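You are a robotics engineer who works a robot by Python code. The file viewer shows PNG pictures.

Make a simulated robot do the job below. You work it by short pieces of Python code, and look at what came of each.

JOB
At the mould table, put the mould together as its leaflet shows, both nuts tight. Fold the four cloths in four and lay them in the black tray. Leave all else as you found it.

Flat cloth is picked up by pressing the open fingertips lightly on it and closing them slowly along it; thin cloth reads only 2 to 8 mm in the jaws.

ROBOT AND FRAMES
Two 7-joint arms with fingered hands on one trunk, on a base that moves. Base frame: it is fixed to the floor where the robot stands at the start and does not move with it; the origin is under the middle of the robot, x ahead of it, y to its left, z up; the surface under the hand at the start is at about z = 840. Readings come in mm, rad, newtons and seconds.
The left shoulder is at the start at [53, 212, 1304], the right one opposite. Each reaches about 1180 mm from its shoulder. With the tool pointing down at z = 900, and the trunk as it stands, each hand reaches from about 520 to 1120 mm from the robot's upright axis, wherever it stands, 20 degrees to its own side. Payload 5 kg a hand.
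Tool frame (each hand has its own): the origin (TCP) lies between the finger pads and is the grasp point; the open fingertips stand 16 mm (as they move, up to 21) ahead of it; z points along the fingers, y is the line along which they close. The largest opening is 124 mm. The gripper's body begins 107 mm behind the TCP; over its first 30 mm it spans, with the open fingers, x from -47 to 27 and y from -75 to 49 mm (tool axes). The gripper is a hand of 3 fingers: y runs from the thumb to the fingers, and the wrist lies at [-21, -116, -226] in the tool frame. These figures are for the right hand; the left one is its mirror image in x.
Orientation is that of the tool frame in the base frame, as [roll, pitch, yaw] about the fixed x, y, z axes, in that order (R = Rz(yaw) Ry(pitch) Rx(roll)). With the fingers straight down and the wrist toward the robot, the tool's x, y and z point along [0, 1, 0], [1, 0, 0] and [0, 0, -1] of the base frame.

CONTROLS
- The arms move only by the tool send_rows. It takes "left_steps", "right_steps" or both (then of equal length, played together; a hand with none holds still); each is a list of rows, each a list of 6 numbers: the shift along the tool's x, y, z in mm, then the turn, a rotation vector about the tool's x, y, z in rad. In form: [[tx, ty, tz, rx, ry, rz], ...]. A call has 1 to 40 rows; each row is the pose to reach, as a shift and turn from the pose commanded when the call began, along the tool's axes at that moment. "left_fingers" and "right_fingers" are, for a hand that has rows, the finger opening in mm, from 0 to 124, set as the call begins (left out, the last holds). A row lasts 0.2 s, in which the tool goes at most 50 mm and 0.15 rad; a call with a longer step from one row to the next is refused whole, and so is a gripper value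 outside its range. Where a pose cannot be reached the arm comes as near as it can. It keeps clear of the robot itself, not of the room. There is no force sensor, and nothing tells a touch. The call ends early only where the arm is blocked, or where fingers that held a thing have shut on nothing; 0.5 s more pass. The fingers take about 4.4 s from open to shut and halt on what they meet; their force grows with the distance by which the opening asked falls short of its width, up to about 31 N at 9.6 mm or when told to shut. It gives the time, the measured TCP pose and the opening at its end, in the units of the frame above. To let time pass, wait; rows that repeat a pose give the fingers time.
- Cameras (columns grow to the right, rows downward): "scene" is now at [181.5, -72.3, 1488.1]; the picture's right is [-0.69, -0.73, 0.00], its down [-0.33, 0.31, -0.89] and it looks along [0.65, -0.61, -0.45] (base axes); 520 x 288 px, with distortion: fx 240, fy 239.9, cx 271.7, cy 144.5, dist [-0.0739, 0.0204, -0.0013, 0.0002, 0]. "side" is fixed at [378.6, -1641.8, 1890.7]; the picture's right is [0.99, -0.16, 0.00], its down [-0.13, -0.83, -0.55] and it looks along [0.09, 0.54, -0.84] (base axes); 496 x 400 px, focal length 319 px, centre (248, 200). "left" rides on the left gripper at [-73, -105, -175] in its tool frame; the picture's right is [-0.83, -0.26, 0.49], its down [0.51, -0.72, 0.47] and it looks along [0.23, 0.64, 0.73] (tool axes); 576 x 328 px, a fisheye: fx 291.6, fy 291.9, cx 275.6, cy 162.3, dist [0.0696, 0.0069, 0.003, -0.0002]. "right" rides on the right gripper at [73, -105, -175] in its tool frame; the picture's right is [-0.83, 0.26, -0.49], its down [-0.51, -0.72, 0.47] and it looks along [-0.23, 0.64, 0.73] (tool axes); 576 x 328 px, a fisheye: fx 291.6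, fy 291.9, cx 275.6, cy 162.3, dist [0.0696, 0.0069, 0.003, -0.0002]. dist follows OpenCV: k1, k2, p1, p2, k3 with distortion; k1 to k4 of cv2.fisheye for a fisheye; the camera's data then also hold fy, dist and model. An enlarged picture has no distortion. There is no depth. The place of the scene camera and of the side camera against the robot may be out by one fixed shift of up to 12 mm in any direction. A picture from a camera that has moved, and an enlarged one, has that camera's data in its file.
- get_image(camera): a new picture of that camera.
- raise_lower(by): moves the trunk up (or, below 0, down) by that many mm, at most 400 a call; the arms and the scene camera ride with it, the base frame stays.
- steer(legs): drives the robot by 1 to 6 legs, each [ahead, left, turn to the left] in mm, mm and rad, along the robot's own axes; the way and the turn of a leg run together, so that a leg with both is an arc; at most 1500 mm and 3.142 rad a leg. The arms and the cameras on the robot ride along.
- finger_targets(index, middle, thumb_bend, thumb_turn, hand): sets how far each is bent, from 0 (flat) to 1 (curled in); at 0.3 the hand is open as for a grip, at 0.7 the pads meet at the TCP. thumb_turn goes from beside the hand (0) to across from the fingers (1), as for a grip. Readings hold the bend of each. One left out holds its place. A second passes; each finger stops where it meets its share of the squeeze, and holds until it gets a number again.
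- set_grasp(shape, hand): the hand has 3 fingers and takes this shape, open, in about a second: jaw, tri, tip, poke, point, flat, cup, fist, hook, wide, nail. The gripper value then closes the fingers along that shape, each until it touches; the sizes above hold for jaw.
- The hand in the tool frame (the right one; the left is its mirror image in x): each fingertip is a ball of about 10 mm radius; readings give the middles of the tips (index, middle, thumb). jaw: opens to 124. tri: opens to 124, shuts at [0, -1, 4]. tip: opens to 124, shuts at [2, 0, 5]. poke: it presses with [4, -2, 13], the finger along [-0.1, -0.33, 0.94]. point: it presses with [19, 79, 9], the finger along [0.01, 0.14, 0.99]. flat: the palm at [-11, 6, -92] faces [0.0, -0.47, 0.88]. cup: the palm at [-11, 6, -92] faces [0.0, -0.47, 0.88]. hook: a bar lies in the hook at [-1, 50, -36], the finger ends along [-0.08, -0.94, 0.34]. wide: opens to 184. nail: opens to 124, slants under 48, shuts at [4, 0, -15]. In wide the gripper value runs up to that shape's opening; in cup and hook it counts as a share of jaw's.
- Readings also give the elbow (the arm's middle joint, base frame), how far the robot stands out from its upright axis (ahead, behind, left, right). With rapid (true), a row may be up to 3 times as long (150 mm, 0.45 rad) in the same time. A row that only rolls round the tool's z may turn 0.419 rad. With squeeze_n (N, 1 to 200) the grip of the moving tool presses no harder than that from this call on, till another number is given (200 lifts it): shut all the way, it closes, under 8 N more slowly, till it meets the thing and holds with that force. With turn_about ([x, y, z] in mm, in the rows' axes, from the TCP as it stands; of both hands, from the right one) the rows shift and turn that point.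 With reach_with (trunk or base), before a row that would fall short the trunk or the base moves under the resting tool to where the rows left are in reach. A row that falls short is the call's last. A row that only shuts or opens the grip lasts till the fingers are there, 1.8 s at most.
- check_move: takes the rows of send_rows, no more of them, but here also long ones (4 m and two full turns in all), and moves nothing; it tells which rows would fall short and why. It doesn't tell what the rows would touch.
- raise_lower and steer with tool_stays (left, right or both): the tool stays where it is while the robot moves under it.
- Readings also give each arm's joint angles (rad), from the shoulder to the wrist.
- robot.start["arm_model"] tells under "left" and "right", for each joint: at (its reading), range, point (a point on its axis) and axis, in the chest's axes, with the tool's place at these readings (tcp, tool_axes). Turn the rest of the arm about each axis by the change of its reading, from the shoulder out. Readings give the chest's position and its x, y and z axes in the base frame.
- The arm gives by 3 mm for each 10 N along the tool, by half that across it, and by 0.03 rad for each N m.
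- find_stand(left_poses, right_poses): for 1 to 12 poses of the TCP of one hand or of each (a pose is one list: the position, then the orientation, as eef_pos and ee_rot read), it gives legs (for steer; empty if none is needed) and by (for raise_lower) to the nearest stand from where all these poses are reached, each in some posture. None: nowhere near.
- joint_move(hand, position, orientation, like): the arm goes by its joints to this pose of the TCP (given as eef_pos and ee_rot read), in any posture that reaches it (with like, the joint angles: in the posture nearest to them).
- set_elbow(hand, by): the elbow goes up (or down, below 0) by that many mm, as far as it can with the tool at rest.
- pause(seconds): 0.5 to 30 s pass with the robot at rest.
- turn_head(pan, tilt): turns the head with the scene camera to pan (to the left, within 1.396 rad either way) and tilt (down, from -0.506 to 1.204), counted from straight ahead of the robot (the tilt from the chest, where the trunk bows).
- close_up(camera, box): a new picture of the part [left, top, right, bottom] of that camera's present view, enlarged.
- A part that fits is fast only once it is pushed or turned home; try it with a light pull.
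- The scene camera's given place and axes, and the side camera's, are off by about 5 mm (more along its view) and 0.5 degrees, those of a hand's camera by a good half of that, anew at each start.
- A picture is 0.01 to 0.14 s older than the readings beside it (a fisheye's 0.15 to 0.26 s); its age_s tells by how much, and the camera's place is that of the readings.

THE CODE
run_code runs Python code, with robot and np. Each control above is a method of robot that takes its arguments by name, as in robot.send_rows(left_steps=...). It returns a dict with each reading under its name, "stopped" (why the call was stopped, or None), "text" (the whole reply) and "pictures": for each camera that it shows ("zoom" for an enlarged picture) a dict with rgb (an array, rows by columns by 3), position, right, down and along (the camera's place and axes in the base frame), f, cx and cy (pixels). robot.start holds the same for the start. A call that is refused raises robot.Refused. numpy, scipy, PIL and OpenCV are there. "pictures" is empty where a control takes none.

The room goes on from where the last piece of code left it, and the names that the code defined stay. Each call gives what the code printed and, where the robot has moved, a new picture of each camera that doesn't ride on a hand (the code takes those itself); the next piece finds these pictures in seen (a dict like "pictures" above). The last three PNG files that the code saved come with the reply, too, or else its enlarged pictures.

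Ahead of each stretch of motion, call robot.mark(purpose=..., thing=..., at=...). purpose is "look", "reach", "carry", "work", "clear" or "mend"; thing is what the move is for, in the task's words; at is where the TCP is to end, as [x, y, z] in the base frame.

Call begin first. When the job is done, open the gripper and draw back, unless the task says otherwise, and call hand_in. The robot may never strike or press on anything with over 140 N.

Request:
begin()

```text
The code runs in /workdir/runs/start0.
time: 0.0
left_eef_pos: [415.7, -42.1, 954.0]
left_ee_rot: [3.14, -0.007, 1.569]
left_opening: 123.6
left_shape: jaw
left_bend: [0.3, 0.3, 0.3, 0.97]
left_fingertips: [[-9.1, 70.5, 4.4], [16.3, 71.0, 5.2], [0.5, -71.8, 2.0]]
left_joint angles: [0.384, -0.075, -0.742, 2.494, -0.508, -1.995, 0.38]
left_elbow: [90.0, 151.8, 830.0]
right_eef_pos: [535.3, -629.7, 1024.8]
right_ee_rot: [-3.141, 0.005, 1.565]
right_opening: 123.8
right_shape: jaw
right_bend: [0.3, 0.3, 0.3, 0.97]
right_fingertips: [[9.6, 71.7, 4.2], [-16.5, 72.2, 4.6], [-0.2, -72.0, 1.6]]
right_joint angles: [0.175, 2.271, -0.63, 1.958, 0.276, 0.058, 1.843]
right_elbow: [135.0, -592.1, 1584.9]
trunk travel left (down, up): [-492.0, 71.0]
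robot x, y, heading: [-3.5, -0.1, -0.003]
stands out: [630.0, 260.0, 280.0, 730.0]
chest position: [34.4, 0.0, 1311.2]
chest axes: [[0.9356, 0.0, -0.3531], [0.0, 1.0, 0.0], [0.3531, 0.0, 0.9356]]
head pan, tilt: [-0.754, 0.464]
at 0 s; pictures: scene, side
```

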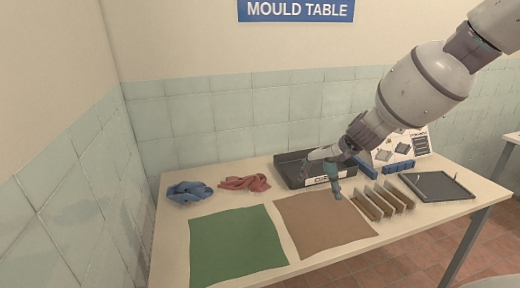

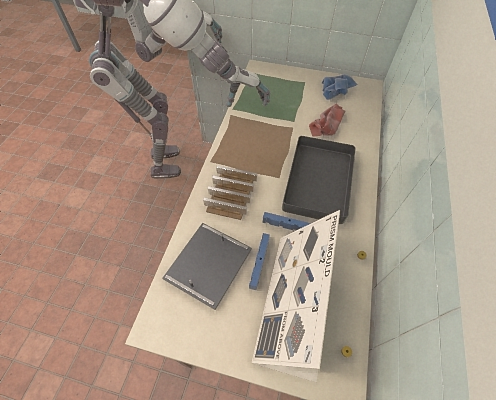

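```python
import json
print(robot.start.keys())
print(robot.start['text'])
print(json.dumps(robot.start['arm_model'],default=lambda o: np.array(o).tolist()))
for k,v in robot.start['pictures'].items():
    print(k,{a:b for a,b in v.items() if a!='rgb'})
r=robot.close_up(camera='side',box=[235,200,365,380])
r=robot.close_up(camera='side',box=[150,150,290,320])
r=robot.close_up(camera='scene',box=[340,110,490,230])
```

```text
dict_keys(['stopped', 'text', 'time', 'left_eef_pos', 'left_ee_rot', 'left_opening', 'left_shape', 'left_bend', 'left_fingertips', 'left_joint angles', 'left_elbow', 'right_eef_pos', 'right_ee_rot', 'right_opening', 'right_shape', 'right_bend', 'right_fingertips', 'right_joint angles', 'right_elbow', 'trunk travel left (down, up)', 'robot x, y, heading', 'stands out', 'chest position', 'chest axes', 'head pan, tilt', 'pictures', 'arm_model'])
time: 0.0
left_eef_pos: [415.7, -42.1, 954.0]
left_ee_rot: [3.14, -0.007, 1.569]
left_opening: 123.6
left_shape: jaw
left_bend: [0.3, 0.3, 0.3, 0.97]
left_fingertips: [[-9.1, 70.5, 4.4], [16.3, 71.0, 5.2], [0.5, -71.8, 2.0]]
left_joint angles: [0.384, -0.075, -0.742, 2.494, -0.508, -1.995, 0.38]
left_elbow: [90.0, 151.8, 830.0]
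right_eef_pos: [535.3, -629.7, 1024.8]
right_ee_rot: [-3.141, 0.005, 1.565]
right_opening: 123.8
right_shape: jaw
right_bend: [0.3, 0.3, 0.3, 0.97]
right_fingertips: [[9.6, 71.7, 4.2], [-16.5, 72.2, 4.6], [-0.2, -72.0, 1.6]]
right_joint angles: [0.175, 2.271, -0.63, 1.958, 0.276, 0.058, 1.843]
right_elbow: [135.0, -592.1, 1584.9]
trunk travel left (down, up): [-492.0, 71.0]
robot x, y, heading: [-3.5, -0.1, -0.003]
stands out: [630.0, 260.0, 280.0, 730.0]
chest position: [34.4, 0.0, 1311.2]
chest axes: [[0.9356, 0.0, -0.3531], [0.0, 1.0, 0.0], [0.3531, 0.0, 0.9356]]
head pan, tilt: [-0.754, 0.464]
{"left": {"at": [0.3838, -0.0747, -0.74194, 2.4946, -0.50824, -1.99474, 0.38135], "range": [[-1.15192, 2.96706], [-0.40143, 2.56563], [-2.56563, 2.56563], [0.03491, 2.51327], [-2.86234, 2.86234], [-2.00713, 2.00713], [-3.00197, 3.00197]], "point": [[20.0, 127.9, 0.0], [20.0, 211.7, 0.0], [73.6, 201.0, -132.7], [222.5, 151.8, -430.8], [264.1, 81.9, -309.8], [295.0, -22.2, -29.8], [341.5, -21.9, -59.1]], "axis": [[0.0, -1.0, 0.0], [0.9272, 0.0, 0.3745], [-0.3734, 0.0746, 0.9247], [-0.6471, -0.7351, -0.202], [-0.1026, 0.3466, -0.9324], [-0.1978, -0.9257, -0.3224], [-0.8463, -0.0047, 0.5326]], "slides": [false, false, false, false, false, false, false], "tcp": [483.3, -42.1, -199.6], "tool_axes": [[-0.0005, 1.0, 0.008], [0.9347, -0.0024, 0.3554], [0.3554, 0.0077, -0.9347]]}, "right": {"at": [0.17436, 2.26998, -0.63041, 1.95861, 0.27576, 0.05672, 1.84359], "range": [[-1.15192, 2.96706], [-0.40143, 2.56563], [-2.56563, 2.56563], [0.03491, 2.51327], [-2.86234, 2.86234], [-2.00713, 2.00713], [-3.00197, 3.00197]], "point": [[20.0, -128.0, 0.0], [20.0, -211.7, 0.0], [4.0, -321.6, 91.0], [-2.1, -591.5, 292.3], [126.4, -630.8, 235.6], [382.0, -649.4, 79.0], [428.4, -649.8, 49.6]], "axis":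 [[0.0, -1.0, 0.0], [-0.9848, 0.0, -0.1735], [-0.1117, -0.7654, 0.6338], [0.4732, 0.5199, 0.7112], [0.8512, -0.0617, -0.5212], [0.5172, 0.2682, 0.8128], [0.8447, -0.0071, -0.5352]], "slides": [false, false, false, false, false, false, false], "tcp": [570.0, -629.7, -91.2], "tool_axes": [[0.0066, 1.0, -0.0028], [0.9358, -0.0052, 0.3526], [0.3525, -0.0049, -0.9358]]}}
scene {'position': array([ 181.5,  -72.3, 1488.1]), 'right': array([-0.685 , -0.7285,  0.    ]), 'down': array([-0.3264,  0.3069, -0.894 ]), 'along': array([ 0.6513, -0.6125, -0.448 ]), 'f': 240.0, 'cx': 271.7, 'cy': 144.5, 'fy': 239.9, 'dist': array([-0.0739,  0.0204, -0.0013,  0.0002,  0.    ]), 'model': 'radial', 'age_s': 0.096}
right {'position': array([ 429.7, -555.3, 1199.4]), 'right': array([ 0.2593, -0.8283,  0.4966]), 'down': array([-0.724 , -0.5071, -0.4677]), 'along': array([ 0.6392, -0.2382, -0.7312]), 'f': 291.6, 'cx': 275.6, 'cy': 162.3, 'fy': 291.9, 'dist': array([ 0.0696,  0.0069,  0.003 , -0.0002]), 'model': 'fisheye', 'age_s': 0.167}
left {'position': array([ 310.3, -115.4, 1128.1]), 'right': array([-0.2618, -0.8263, -0.4988]), 'down': array([-0.7201,  0.5112, -0.469 ]), 'along': array([ 0.6426,  0.2364, -0.7289]), 'f': 291.6, 'cx': 275.6, 'cy': 162.3, 'fy': 291.9, 'dist': array([ 0.0696,  0.0069,  0.003 , -0.0002]), 'model': 'fisheye', 'age_s': 0.24}
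side {'position': array([  378.6, -1641.8,  1890.7]), 'right': array([ 0.987 , -0.1609,  0.    ]), 'down': array([-0.1349, -0.8273, -0.5453]), 'along': array([ 0.0877,  0.5382, -0.8382]), 'f': 319.3, 'cx': 248.0, 'cy': 200.0, 'age_s': 0.113}
at 0 s; pictures: 002_zoom.png, 003_zoom.png, 004_zoom.png
```

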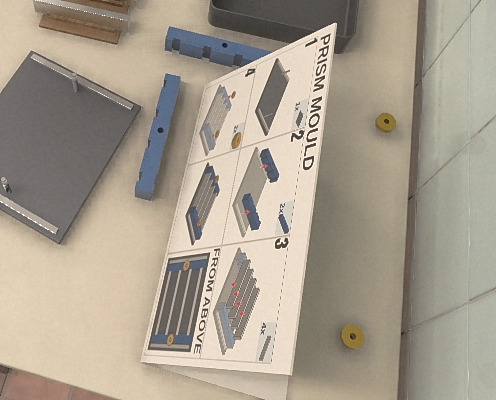

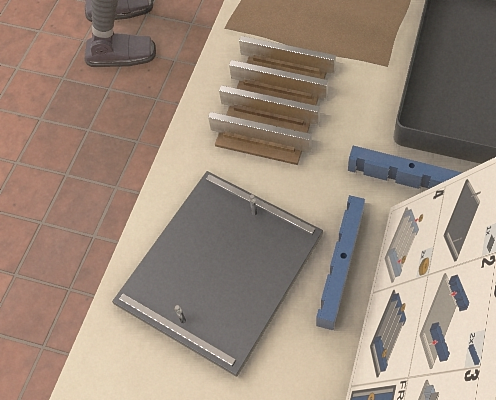

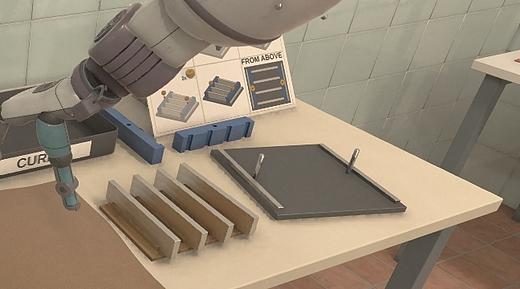

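```python
import cv2
from PIL import Image
def save(img,name,scale=1):
    im=Image.fromarray(np.asarray(img).astype(np.uint8))
    if scale!=1: im=im.resize((int(im.width*scale),int(im.height*scale)),Image.LANCZOS)
    im.save(name)
def zoom(cam,box):
    return robot.close_up(camera=cam,box=[float(b) for b in box])['pictures']['zoom']
Z1=zoom('side',[258,212,343,281]); Z2=zoom('side',[252,255,337,324]); Z3=zoom('side',[245,303,330,372])
for i,z in enumerate([Z1,Z2,Z3]):
    print({a:b for a,b in z.items() if a!='rgb'}, z['rgb'].shape)
    save(np.rot90(z['rgb'],1),f'leaf{i}.png',2)
```

```text
{'position': array([  378.6, -1641.8,  1890.7]), 'right': array([ 0.987 , -0.1609,  0.    ]), 'down': array([-0.1349, -0.8273, -0.5453]), 'along': array([ 0.0877,  0.5382, -0.8382]), 'f': 1850.8, 'cx': -56.3, 'cy': -69.6, 'age_s': 0.113} (400, 496, 3)
{'position': array([  378.6, -1641.8,  1890.7]), 'right': array([ 0.987 , -0.1609,  0.    ]), 'down': array([-0.1349, -0.8273, -0.5453]), 'along': array([ 0.0877,  0.5382, -0.8382]), 'f': 1850.8, 'cx': -21.6, 'cy': -318.8, 'age_s': 0.113} (400, 496, 3)
{'position': array([  378.6, -1641.8,  1890.7]), 'right': array([ 0.987 , -0.1609,  0.    ]), 'down': array([-0.1349, -0.8273, -0.5453]), 'along': array([ 0.0877,  0.5382, -0.8382]), 'f': 1850.8, 'cx': 19.0, 'cy': -597.1, 'age_s': 0.113} (400, 496, 3)
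at 0 s; pictures: leaf0.png, leaf1.png, leaf2.png
```

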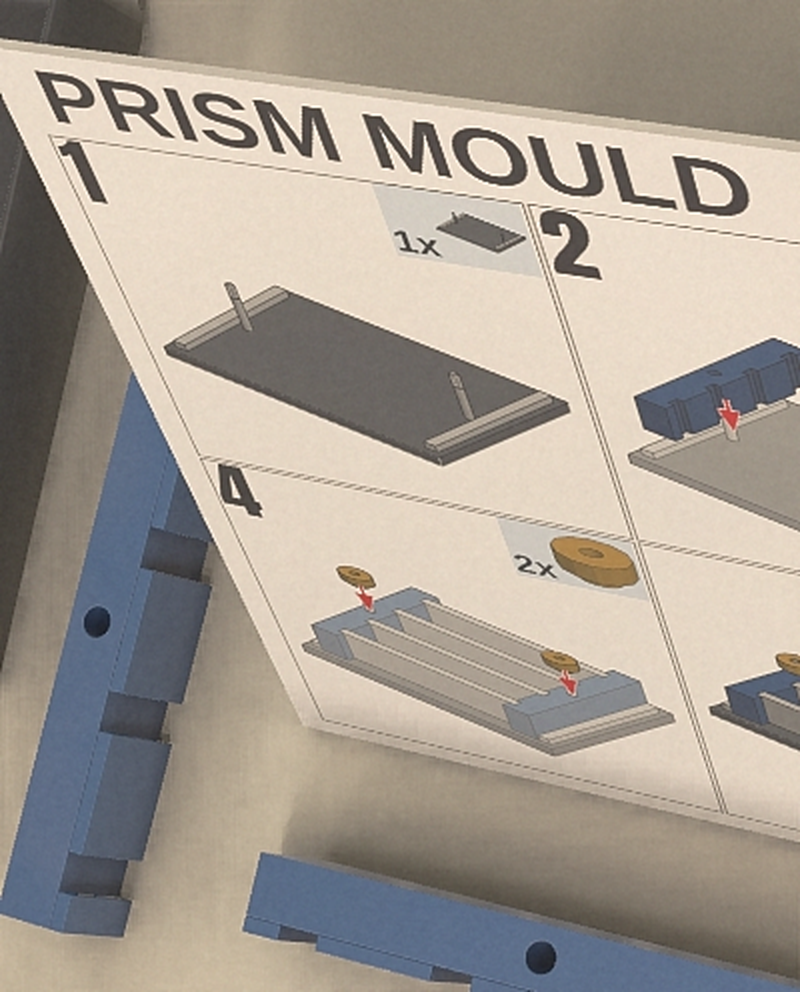

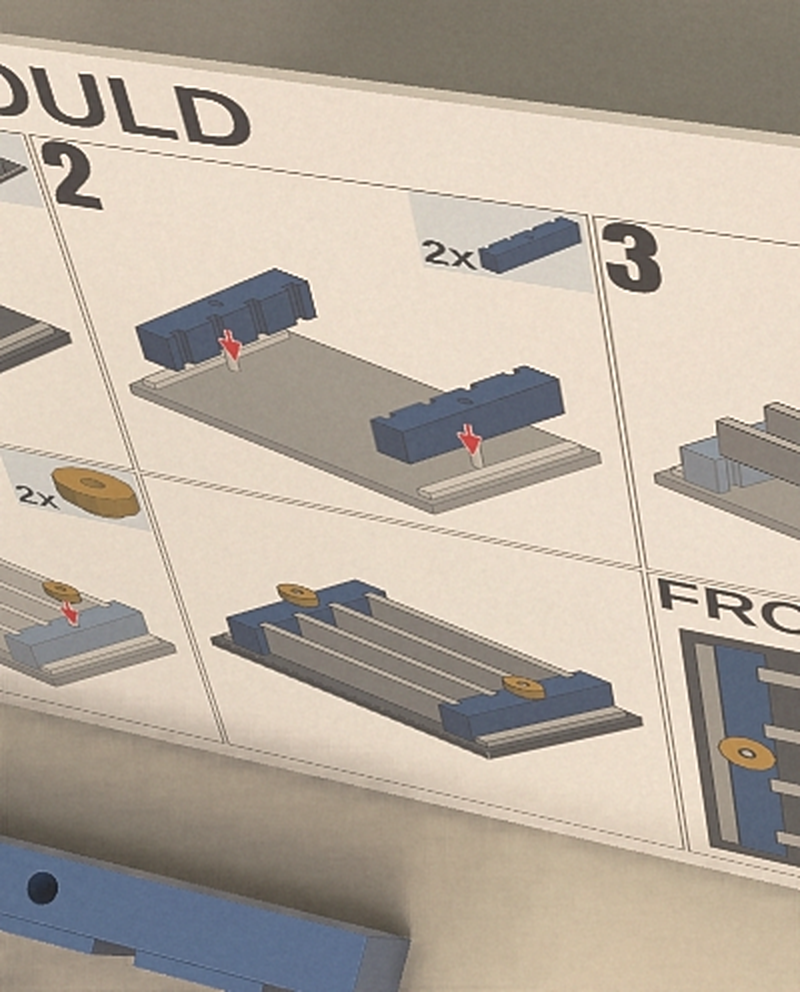

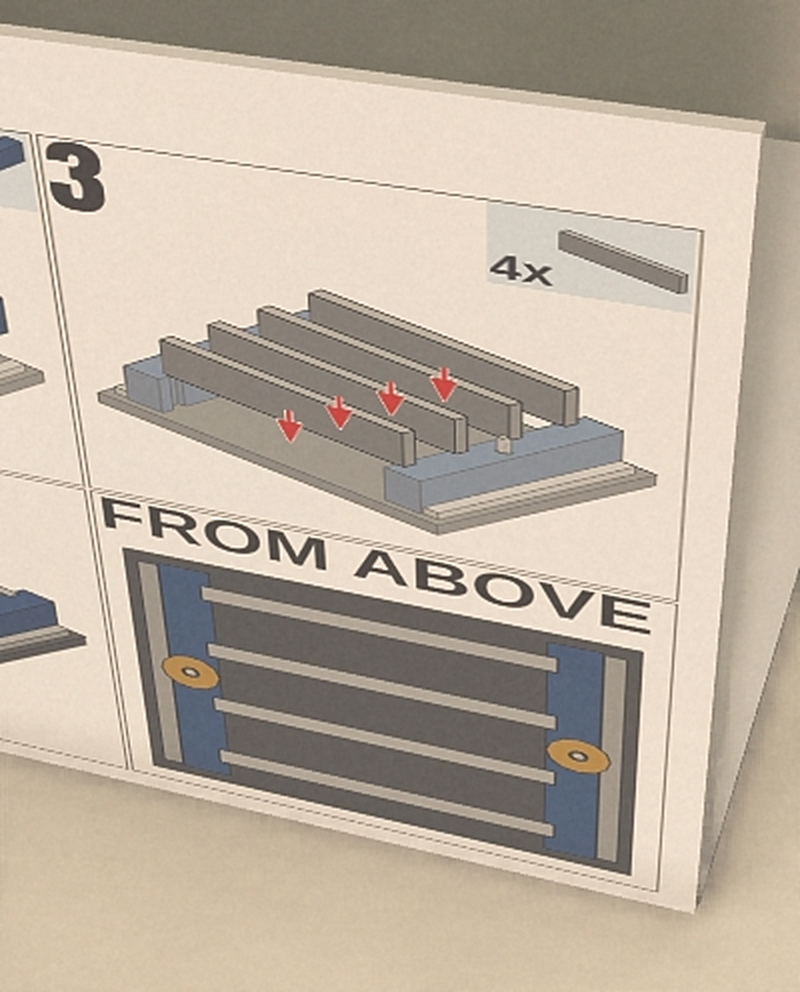

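```python
from scipy.spatial.transform import Rotation as Rot
from scipy.optimize import least_squares
np.set_printoptions(precision=1,suppress=True,linewidth=160)
def camR(c):
    R=np.array([c['right'],c['down'],c['along']],float).T
    u,s,vt=np.linalg.svd(R); return u@vt
def Kmat(c): return np.array([[c['f'],0,c['cx']],[0,c.get('fy',c['f']),c['cy']],[0,0,1.]])
def proj(c,P):
    P=np.asarray(P,float); sh=P.shape[:-1]; Q=(P.reshape(-1,3)-c['position'])@camR(c)
    x=Q[:,0]/Q[:,2]; y=Q[:,1]/Q[:,2]
    m=c.get('model')
    if m=='fisheye':
        k=c['dist']; r=np.hypot(Q[:,0],Q[:,1]); th=np.arctan2(r,Q[:,2])
        td=th*(1+k[0]*th**2+k[1]*th**4+k[2]*th**6+k[3]*th**8)
        x=Q[:,0]/np.maximum(r,1e-9)*td; y=Q[:,1]/np.maximum(r,1e-9)*td
    elif m=='radial':
        k1,k2,p1,p2,k3=c['dist']; r2=x*x+y*y; g=1+k1*r2+k2*r2**2+k3*r2**3
        x,y=x*g+2*p1*x*y+p2*(r2+2*x*x), y*g+p1*(r2+2*y*y)+2*p2*x*y
    uv=np.stack([c['f']*x+c['cx'],c.get('fy',c['f'])*y+c['cy']],-1)
    if m!='fisheye': uv[Q[:,2]<=0]=-1e5
    return uv.reshape(sh+(2,))
def ray(c,uv):
    uv=np.asarray(uv,float).reshape(-1,1,2); m=c.get('model')
    if m=='fisheye':
        k=c['dist']; x=(uv[:,0,0]-c['cx'])/c['f']; y=(uv[:,0,1]-c['cy'])/c['fy']; td=np.hypot(x,y); th=td.copy()
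        for _ in range(30): th=td/(1+k[0]*th**2+k[1]*th**4+k[2]*th**6+k[3]*th**8)
        d=np.stack([np.sin(th)*x/np.maximum(td,1e-9),np.sin(th)*y/np.maximum(td,1e-9),np.cos(th)],-1)
    else:
        if m=='radial': n=cv2.undistortPoints(uv,Kmat(c),np.array(c['dist']))[:,0]
        else: n=(uv[:,0]-[c['cx'],c['cy']])/[c['f'],c.get('fy',c['f'])]
        d=np.c_[n,np.ones(len(n))]
    d=d@camR(c).T
    return d/np.linalg.norm(d,axis=1)[:,None]
def hit(c,uv,z):
    d=ray(c,uv); t=(z-c['position'][2])/d[:,2]
    return np.squeeze(c['position']+d*t[:,None])
def tri(obs):
    A=np.zeros((3,3)); b=np.zeros(3); L=[]
    for c,uv in obs:
        d=ray(c,uv)[0]; M=np.eye(3)-np.outer(d,d); A+=M; b+=M@c['position']; L.append((M,c['position']))
    P=np.linalg.solve(A,b)
    return P,np.array([np.linalg.norm(M@(P-o)) for M,o in L])
def ortho(c,x0,x1,y0,y1,z,s=1.0,grid=50):
    # picture: up = +x, left = +y
    xs=np.arange(x1,x0,-1/s); ys=np.arange(y1,y0,-1/s)
    X,Y=np.meshgrid(xs,ys,indexing='ij'); uv=proj(c,np.stack([X,Y,np.full_like(X,z)],-1)).astype(np.float32)
    im=cv2.remap(np.ascontiguousarray(c['rgb']),uv[...,0],uv[...,1],cv2.INTER_CUBIC)
    if grid:
        ov=im.copy()
        for x in np.arange(np.ceil(x0/grid)*grid,x1,grid):
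            r=int(round((x1-x)*s)); cv2.line(ov,(0,r),(im.shape[1],r),(255,255,0),1); cv2.putText(im,str(int(x)),(2,r-2),0,0.4,(255,0,0),1);cv2.putText(ov,str(int(x)),(2,r-2),0,0.4,(255,0,0),1)
        for y in np.arange(np.ceil(y0/grid)*grid,y1,grid):
            q=int(round((y1-y)*s)); cv2.line(ov,(q,0),(q,im.shape[0]),(255,255,0),1); cv2.putText(im,str(int(y)),(q+2,12),0,0.4,(255,0,0),1);cv2.putText(ov,str(int(y)),(q+2,12),0,0.4,(255,0,0),1)
        im=cv2.addWeighted(im,0.7,ov,0.3,0)
    return im
S0=robot.start['pictures']
def mosaic(cam,box,n=4):
    # stitch close-ups into one high-res pinhole picture
    base=robot.get_image(camera=cam)['pictures'][cam]
    H,W=base['rgb'].shape[:2]
    tiles=[]
    w=W/n;h=H/n
    for u in np.arange(box[0],box[2],w*0.92):
        for v in np.arange(box[1],box[3],h*0.92):
            uu=min(u,W-w);vv=min(v,H-h)
            tiles.append(zoom(cam,[uu,vv,uu+w,vv+h]))
    return tiles
def ortho_t(tiles,x0,x1,y0,y1,z,s=1.0,grid=50):
    out=None
    for t in tiles:
        im=ortho(t,x0,x1,y0,y1,z,s,0)
        tt=dict(t); m=np.zeros_like(t['rgb']); m[2:-2,2:-2]=255; tt['rgb']=m
        mk=ortho(tt,x0,x1,y0,y1,z,s,0)[...,0]>250
        if out is None: out=np.zeros_like(im)
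        out[mk]=im[mk]
    im=out
    if grid:
        ov=im.copy()
        for x in np.arange(np.ceil(x0/grid)*grid,x1,grid):
            r=int(round((x1-x)*s)); cv2.line(ov,(0,r),(im.shape[1],r),(255,255,0),1)
            for I in (im,ov): cv2.putText(I,str(int(x)),(2,r-2),0,0.4,(255,0,0),1)
        for y in np.arange(np.ceil(y0/grid)*grid,y1,grid):
            q=int(round((y1-y)*s)); cv2.line(ov,(q,0),(q,im.shape[0]),(255,255,0),1)
            for I in (im,ov): cv2.putText(I,str(int(y)),(q+2,12),0,0.4,(255,0,0),1)
        im=cv2.addWeighted(im,0.7,ov,0.3,0)
    return im
T0=mosaic('side',[120,50,400,400],4)
save(ortho_t(T0,0,1200,-1600,200,840,0.8,100),'map.png')
save(S0['right']['rgb'],'r.png',2); save(S0['left']['rgb'],'l.png',2)
```

```text
at 0 s; pictures: map.png, r.png, l.png
```

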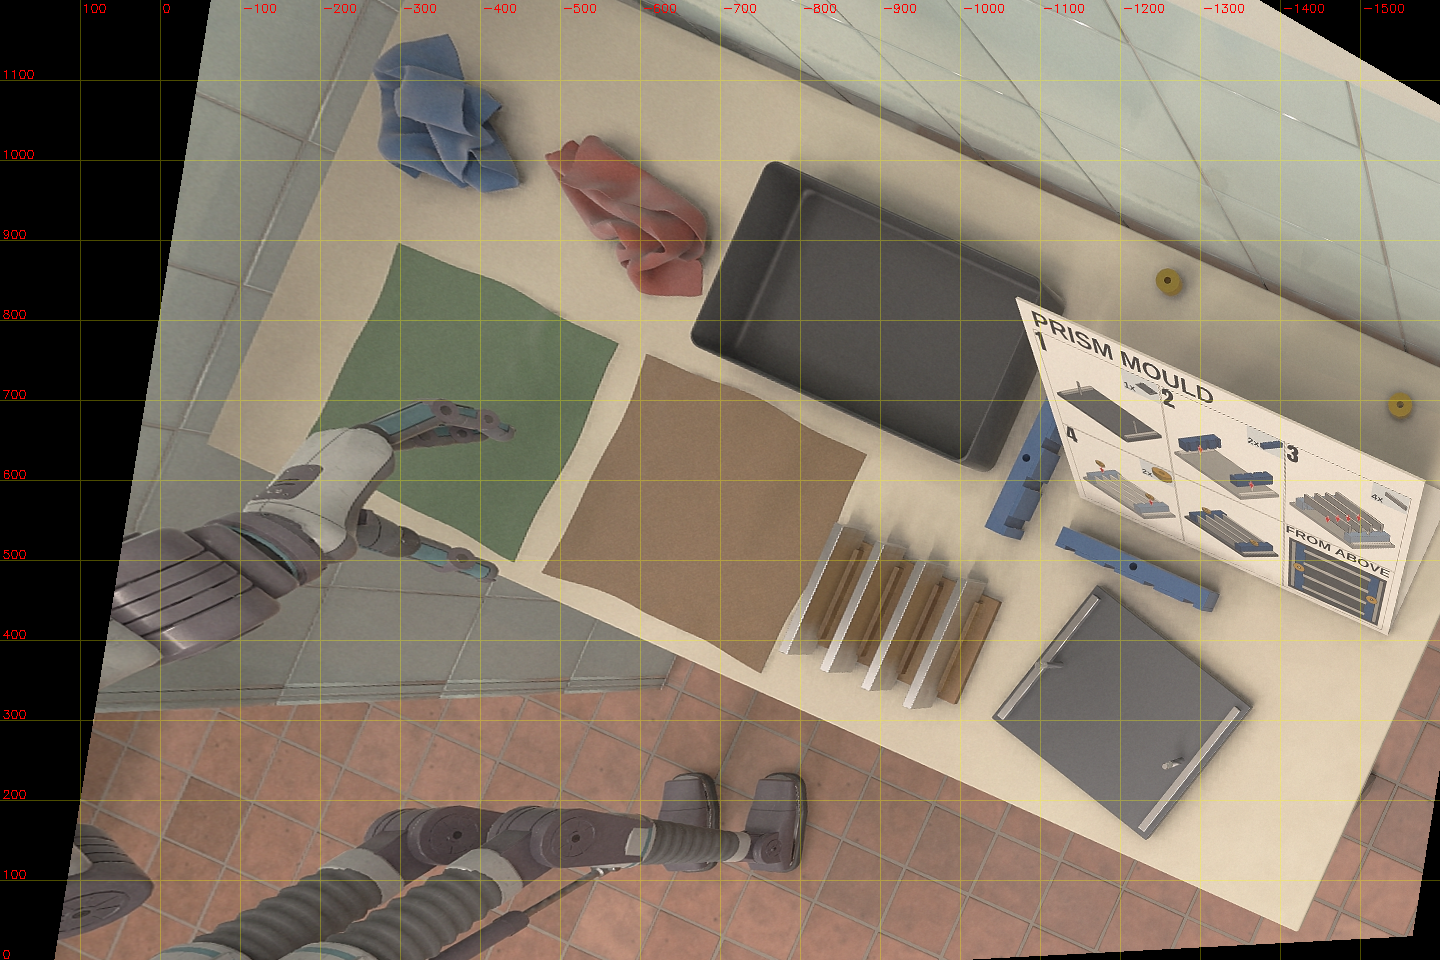

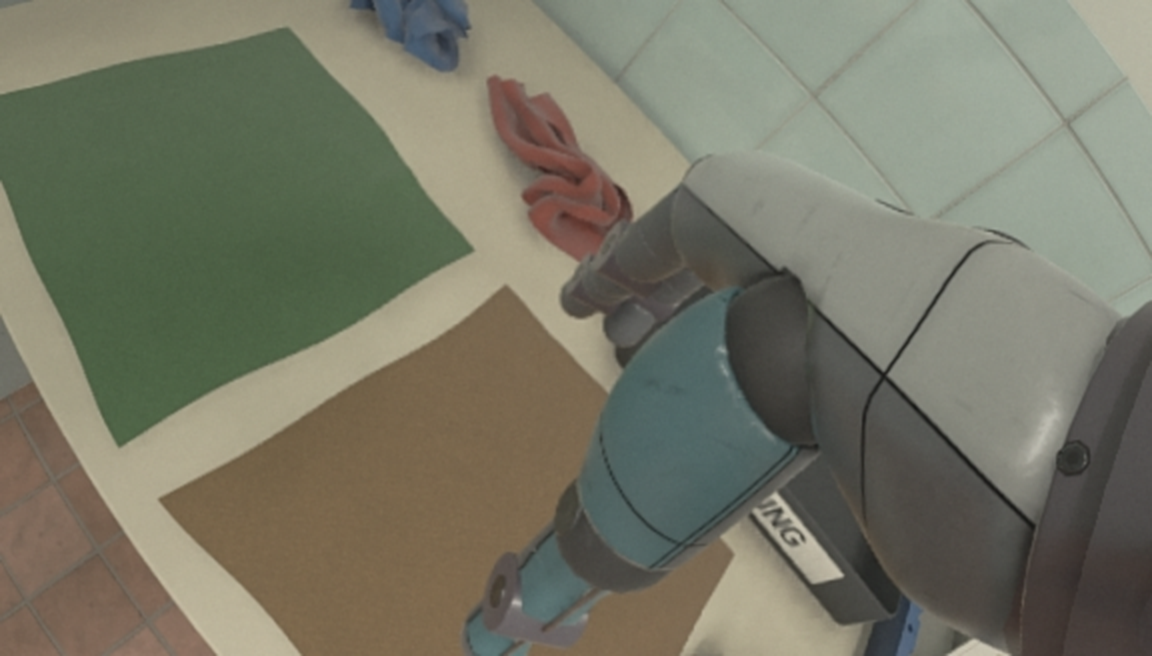

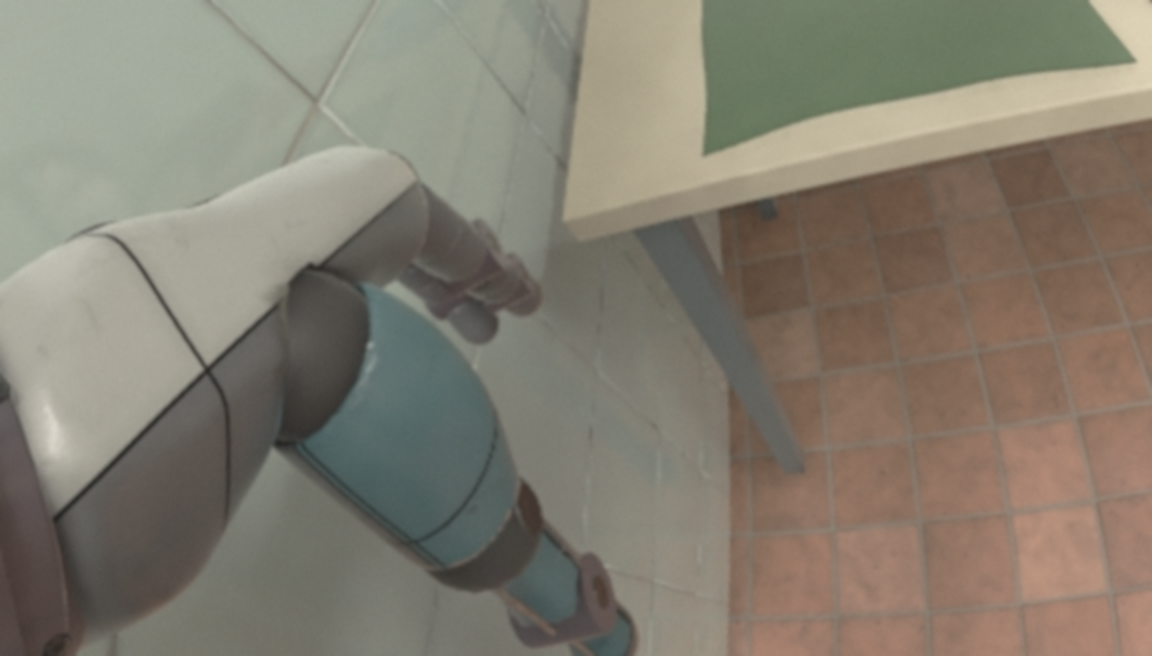

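```python
A=zoom('scene',[170,170,300,288]); B=zoom('scene',[250,170,400,270]); C=zoom('scene',[380,110,520,220])
save(A['rgb'],'a.png',2);save(B['rgb'],'b.png',2);save(C['rgb'],'c.png',2)
```

```text
at 0 s; pictures: a.png, b.png, c.png
```

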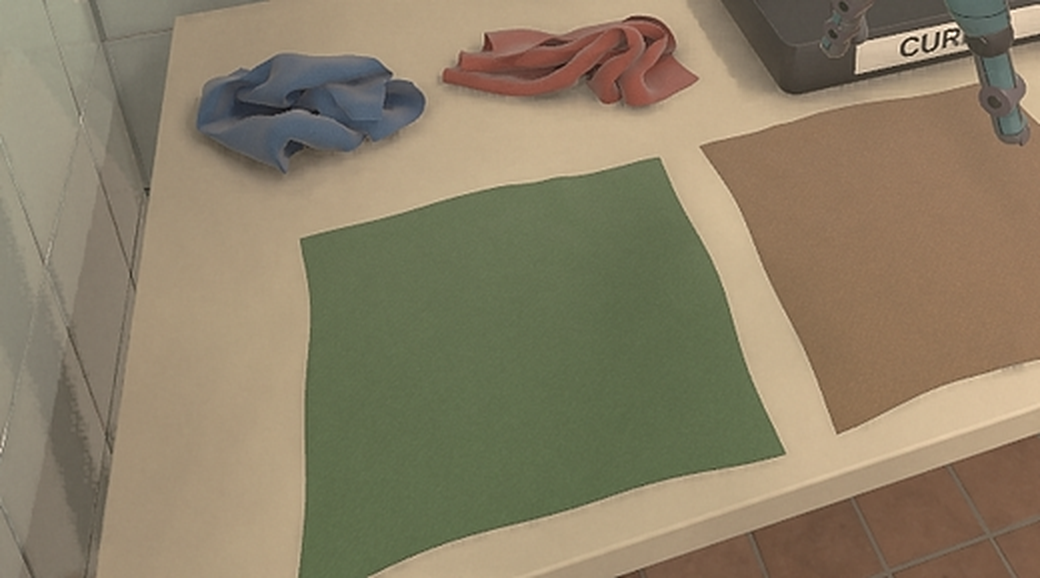

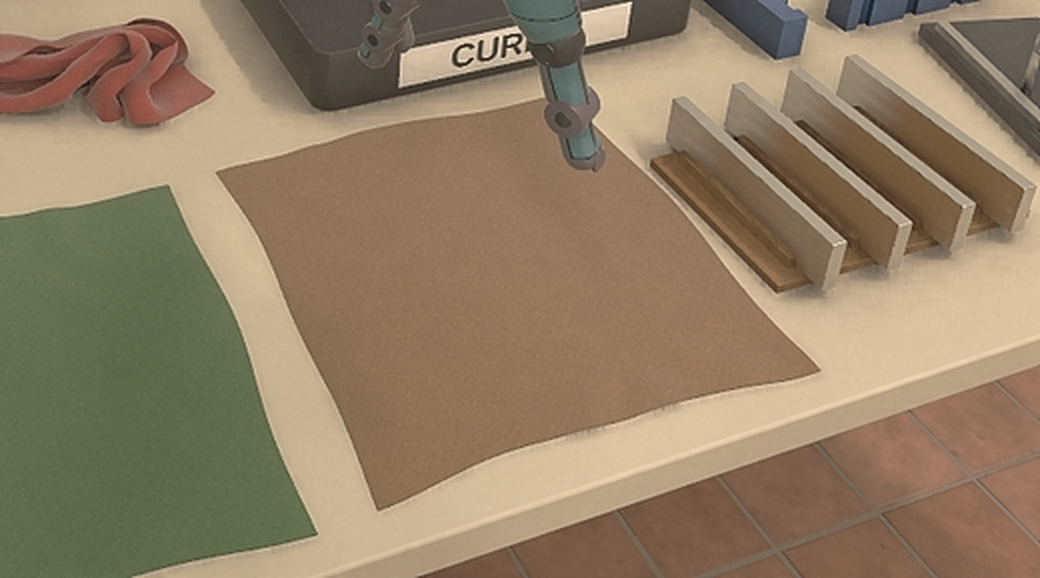

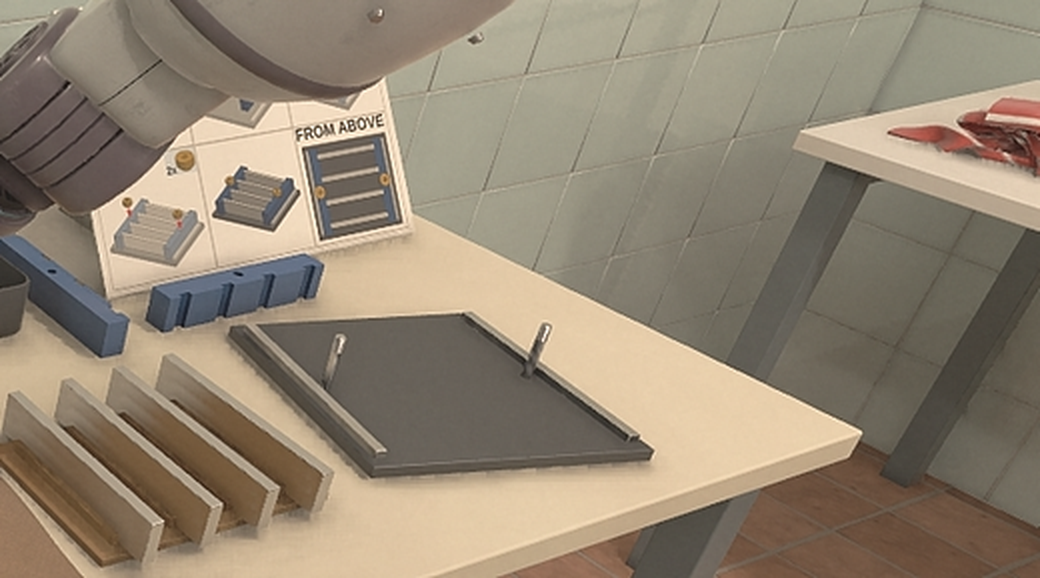

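```python
def mp(px,py): return np.array([1200-py/0.8,200-px/0.8,840.])
sd=S0['side']
def sidepx(px,py): return proj(sd,mp(px,py))
pts={'g_fr':[(A,(330,78.5)),(sd,sidepx(619,344)),(S0['right'],(237,124.7))],
'g_nr':[(A,(392.5,227)),(sd,sidepx(515,562)),(S0['right'],(59,223)),(S0['left'],(568,30))],
'g_fl':[(A,(150,119.5)),(sd,sidepx(398,242)),(S0['right'],(144.5,13))],
'b_fl':[(A,(350,73)),(sd,sidepx(646,353)),(S0['right'],(253,142))],
'b_nl':[(A,(418.5,217)),(sd,sidepx(542,573)),(S0['right'],(79,249))],
'b_nr':[(B,(410.5,185)),(sd,sidepx(762,673))],
't_nr':[(C,(431,216)),(sd,sidepx(1298,931))],
't_nl':[(S0['left'],(281,110)),(sd,sidepx(207,444))]}
for k,o in pts.items():
    print(k,*tri(o),[hit(c,uv,840)[:2] for c,uv in o])
```

```text
g_fr [ 768.  -578.4  838. ] [8.  4.9 7.7] [array([ 757.5, -568.3]), array([ 770. , -573.7]), array([ 770.5, -585.4])]
g_nr [ 495.4 -446.2  836.8] [5.8 4.5 5.4 2.3] [array([ 489.9, -438.3]), array([ 497.5, -443.7]), array([ 494.6, -452.7]), array([ 494.6, -445.9])]
g_fl [ 895.9 -303.9  836.4] [9.1 6.8 8.5] [array([ 879.5, -297.3]), array([ 897.5, -297.5]), array([ 897.6, -312.5])]
b_fl [ 754.7 -614.5  838.8] [8.8 6.5 8.5] [array([ 744.3, -603.4]), array([ 758.8, -607.5]), array([ 756.1, -622.8])]
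b_nl [ 481.8 -481.1  835.9] [4.8 5.8 6.8] [array([ 476.6, -473.6]), array([ 483.7, -477.5]), array([ 481.2, -488.7])]
b_nr [ 356.  -751.1  837.5] [2.8 2.8] [array([ 352.6, -748.6]), array([ 358.7, -752.5])]
t_nr [   30.8 -1421.6   836. ] [4. 4.] [array([   27.7, -1416. ]), array([   36.2, -1422.5])]
t_nl [645.4 -59.6 841.6] [1.1 1.1] [array([648.8, -58.7]), array([645. , -58.7])]
at 0 s; pictures: none, as the robot has not moved
```

```python
TH=-np.radians(24.06); O=np.array([645.,-58.7,0.])
RT=Rot.from_euler('z',TH).as_matrix()
def t2b(p): return np.asarray(p,float)@RT.T+O
def b2t(p): return (np.asarray(p,float)-O)@RT
def camT(c):
    d=dict(c); d['position']=b2t(c['position'])
    for k in('right','down','along'): d[k]=np.asarray(c[k])@RT
    return d
print('robot',b2t([0,0,0]))
print('wall floor line',[b2t(hit(S0['left'],uv,0)) for uv in [(362,110),(364,200),(365,320)]])
sc=S0['scene']
print('side',camT(sd)['position'])
save(ortho_t([camT(t) for t in T0],-100,850,-1600,100,839,0.9,100),'map.png')
P1=zoom('side',[158,218,258,312]); P2=zoom('side',[195,155,278,222])
save(P1['rgb'],'a.png',2);save(P2['rgb'],'b.png',2)
```

```text
robot [-612.9 -209.4    0. ]
wall floor line [array([683.5,  70.5,   0. ]), array([200.9,  88.3,   0. ]), array([-279.8,   86.9,    0. ])]
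side [  402.2 -1554.2  1890.7]
at 0 s; pictures: map.png, a.png, b.png
```

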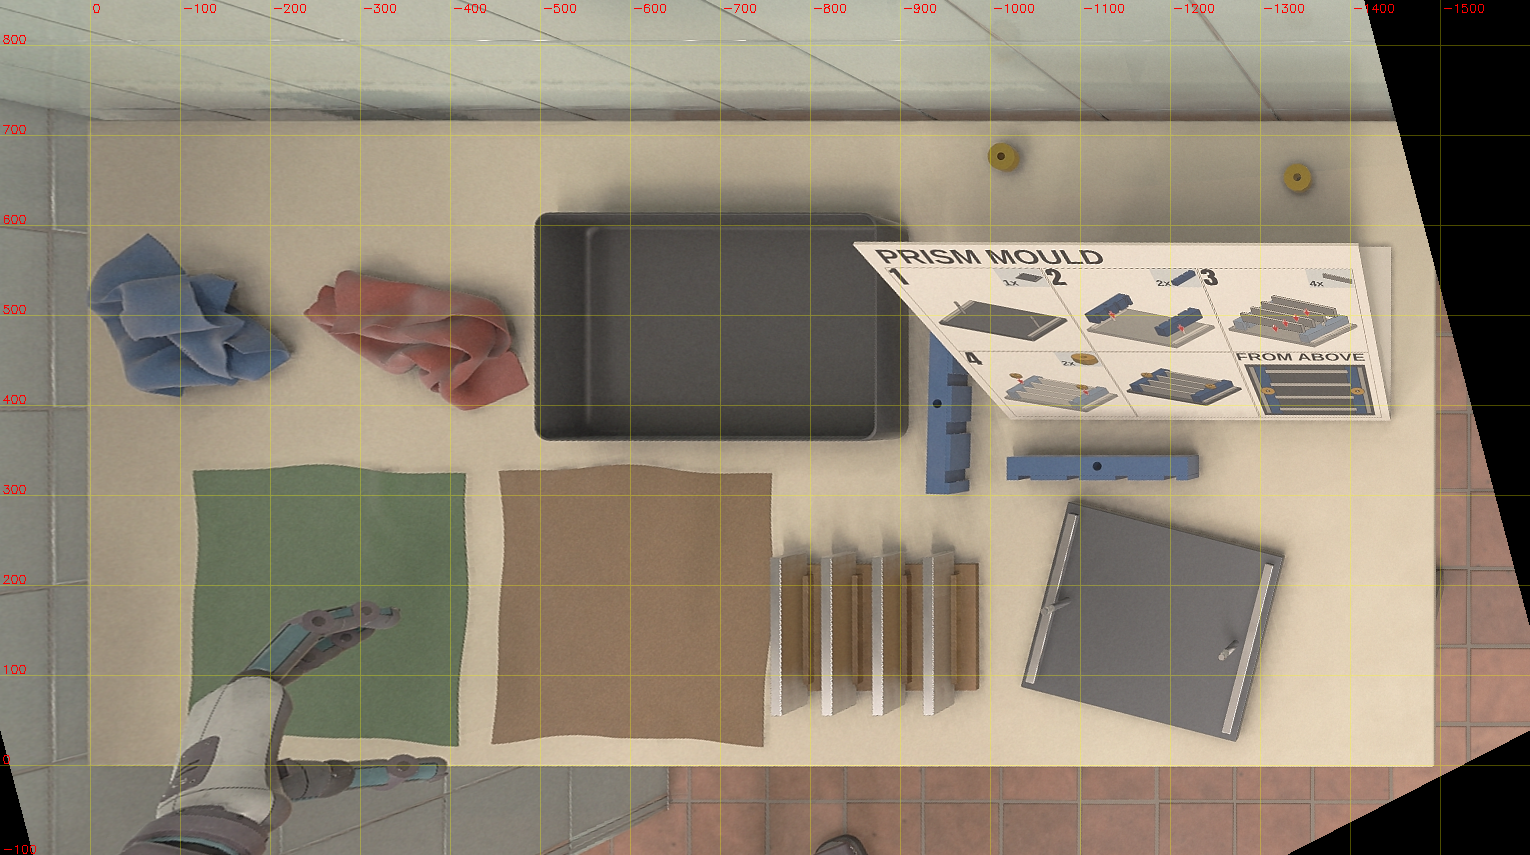

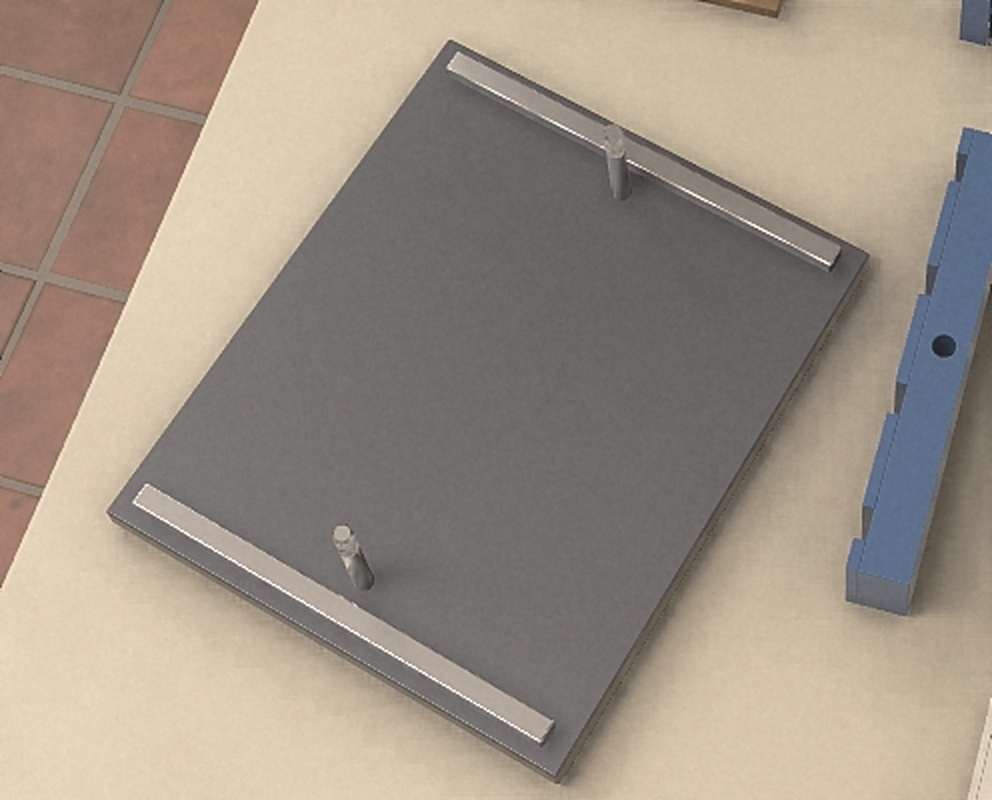

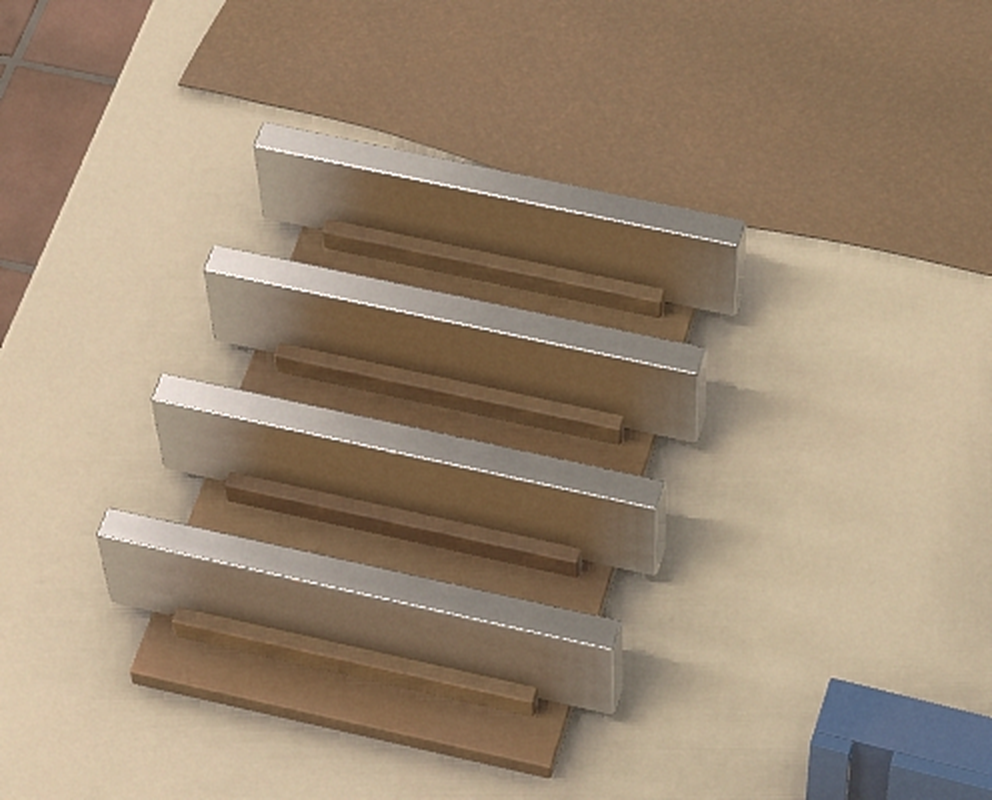

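```python
P3=zoom('side',[240,205,335,292]); P4=zoom('side',[322,238,385,290]); P5=zoom('side',[200,45,290,118])
save(P3['rgb'],'a.png',2);save(np.hstack([P4['rgb'],zoom('side',[315,325,378,377])['rgb']]),'b.png',1.5);save(P5['rgb'],'c.png',2)
AM=robot.start['arm_model']
def fk_chest(hand,q):
    m=AM[hand]; R=np.eye(3); t=np.zeros(3); pts=[]
    for i in range(7):
        p=np.array(m['point'][i]); a=np.array(m['axis'][i]); a=a/np.linalg.norm(a)
        pts.append(R@p+t)
        Ri=Rot.from_rotvec(a*(q[i]-m['at'][i])).as_matrix()
        t=R@(p-Ri@p)+t; R=R@Ri
    Rt=np.array(m['tool_axes']).T; u,s,vt=np.linalg.svd(Rt); Rt=u@vt
    return R@np.array(m['tcp'])+t, R@Rt, np.array(pts)
st=robot.start
Rc=np.array(st['chest axes']).T; pc=np.array(st['chest position'])
for h in('left','right'):
    p,R,pts=fk_chest(h,st[h+'_joint angles']); print(Rc@p+pc, Rot.from_matrix(Rc@R).as_euler('xyz')); print(pts@Rc.T+pc)
    print('in tool',(pts-p)@R)
def Rtool(psi,tx=0,ty=0):
    # table frame; psi = heading of tool y (deg); tx, ty: tilts about tool x,y (deg)
    R0=np.array([[0,1,0],[1,0,0],[0,0,-1.]]).T
    return Rot.from_euler('z',psi,degrees=True).as_matrix()@R0@Rot.from_euler('XY',[tx,ty],degrees=True).as_matrix()
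def poseB(p,R): return list(map(float,t2b(p)))+list(map(float,Rot.from_matrix(RT@R).as_euler('xyz')))
L=[poseB([402,-962,868],Rtool(-90)),poseB([335,-1131,868],Rtool(0)),poseB([180,-1095,880],Rtool(-104)),poseB([135,-1275,880],Rtool(-104)),poseB([145,-795,875],Rtool(-90)),poseB([85,-1205,880],Rtool(-14))]
print(robot.find_stand(left_poses=L)['text'])
```

```text
[416.1 -42.3 953.7] [ 3.1 -0.   1.6]
[[  53.1  127.9 1304.1]
 [  53.1  211.7 1304.1]
 [  56.4  201.  1161.1]
 [  90.5  151.7  829.6]
 [ 172.2   81.7  928.1]
 [ 300.   -22.4 1179.1]
 [ 333.2  -22.1 1135.3]]
in tool [[ 171.8 -362.9 -349.7]
 [ 255.6 -363.3 -349. ]
 [ 243.7 -360.2 -206. ]
 [ 191.6 -326.5  125.1]
 [ 122.9 -244.4   26.2]
 [  21.4 -115.7 -225.5]
 [  21.4  -82.7 -181.6]]
[ 536.  -629.8 1025.6] [3.1 0.  1.6]
[[  53.1 -128.  1304.1]
 [  53.1 -211.7 1304.1]
 [  70.2 -321.5 1395. ]
 [ 135.5 -591.2 1585.9]
 [ 235.9 -630.6 1487.6]
 [ 420.  -649.5 1251.1]
 [ 453.1 -649.9 1207.3]]
in tool [[ 498.3 -484.8 -281.5]
 [ 414.6 -484.5 -281. ]
 [ 304.4 -466.9 -371.3]
 [  33.9 -400.4 -560.6]
 [  -4.6 -300.  -462.1]
 [ -21.4 -115.8 -225.4]
 [ -21.4  -82.8 -181.6]]
legs: [[75.0, -825.0, 0.0]]
by: 0.0
at 0 s; pictures: scene, side, a.png, b.png, c.png
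```

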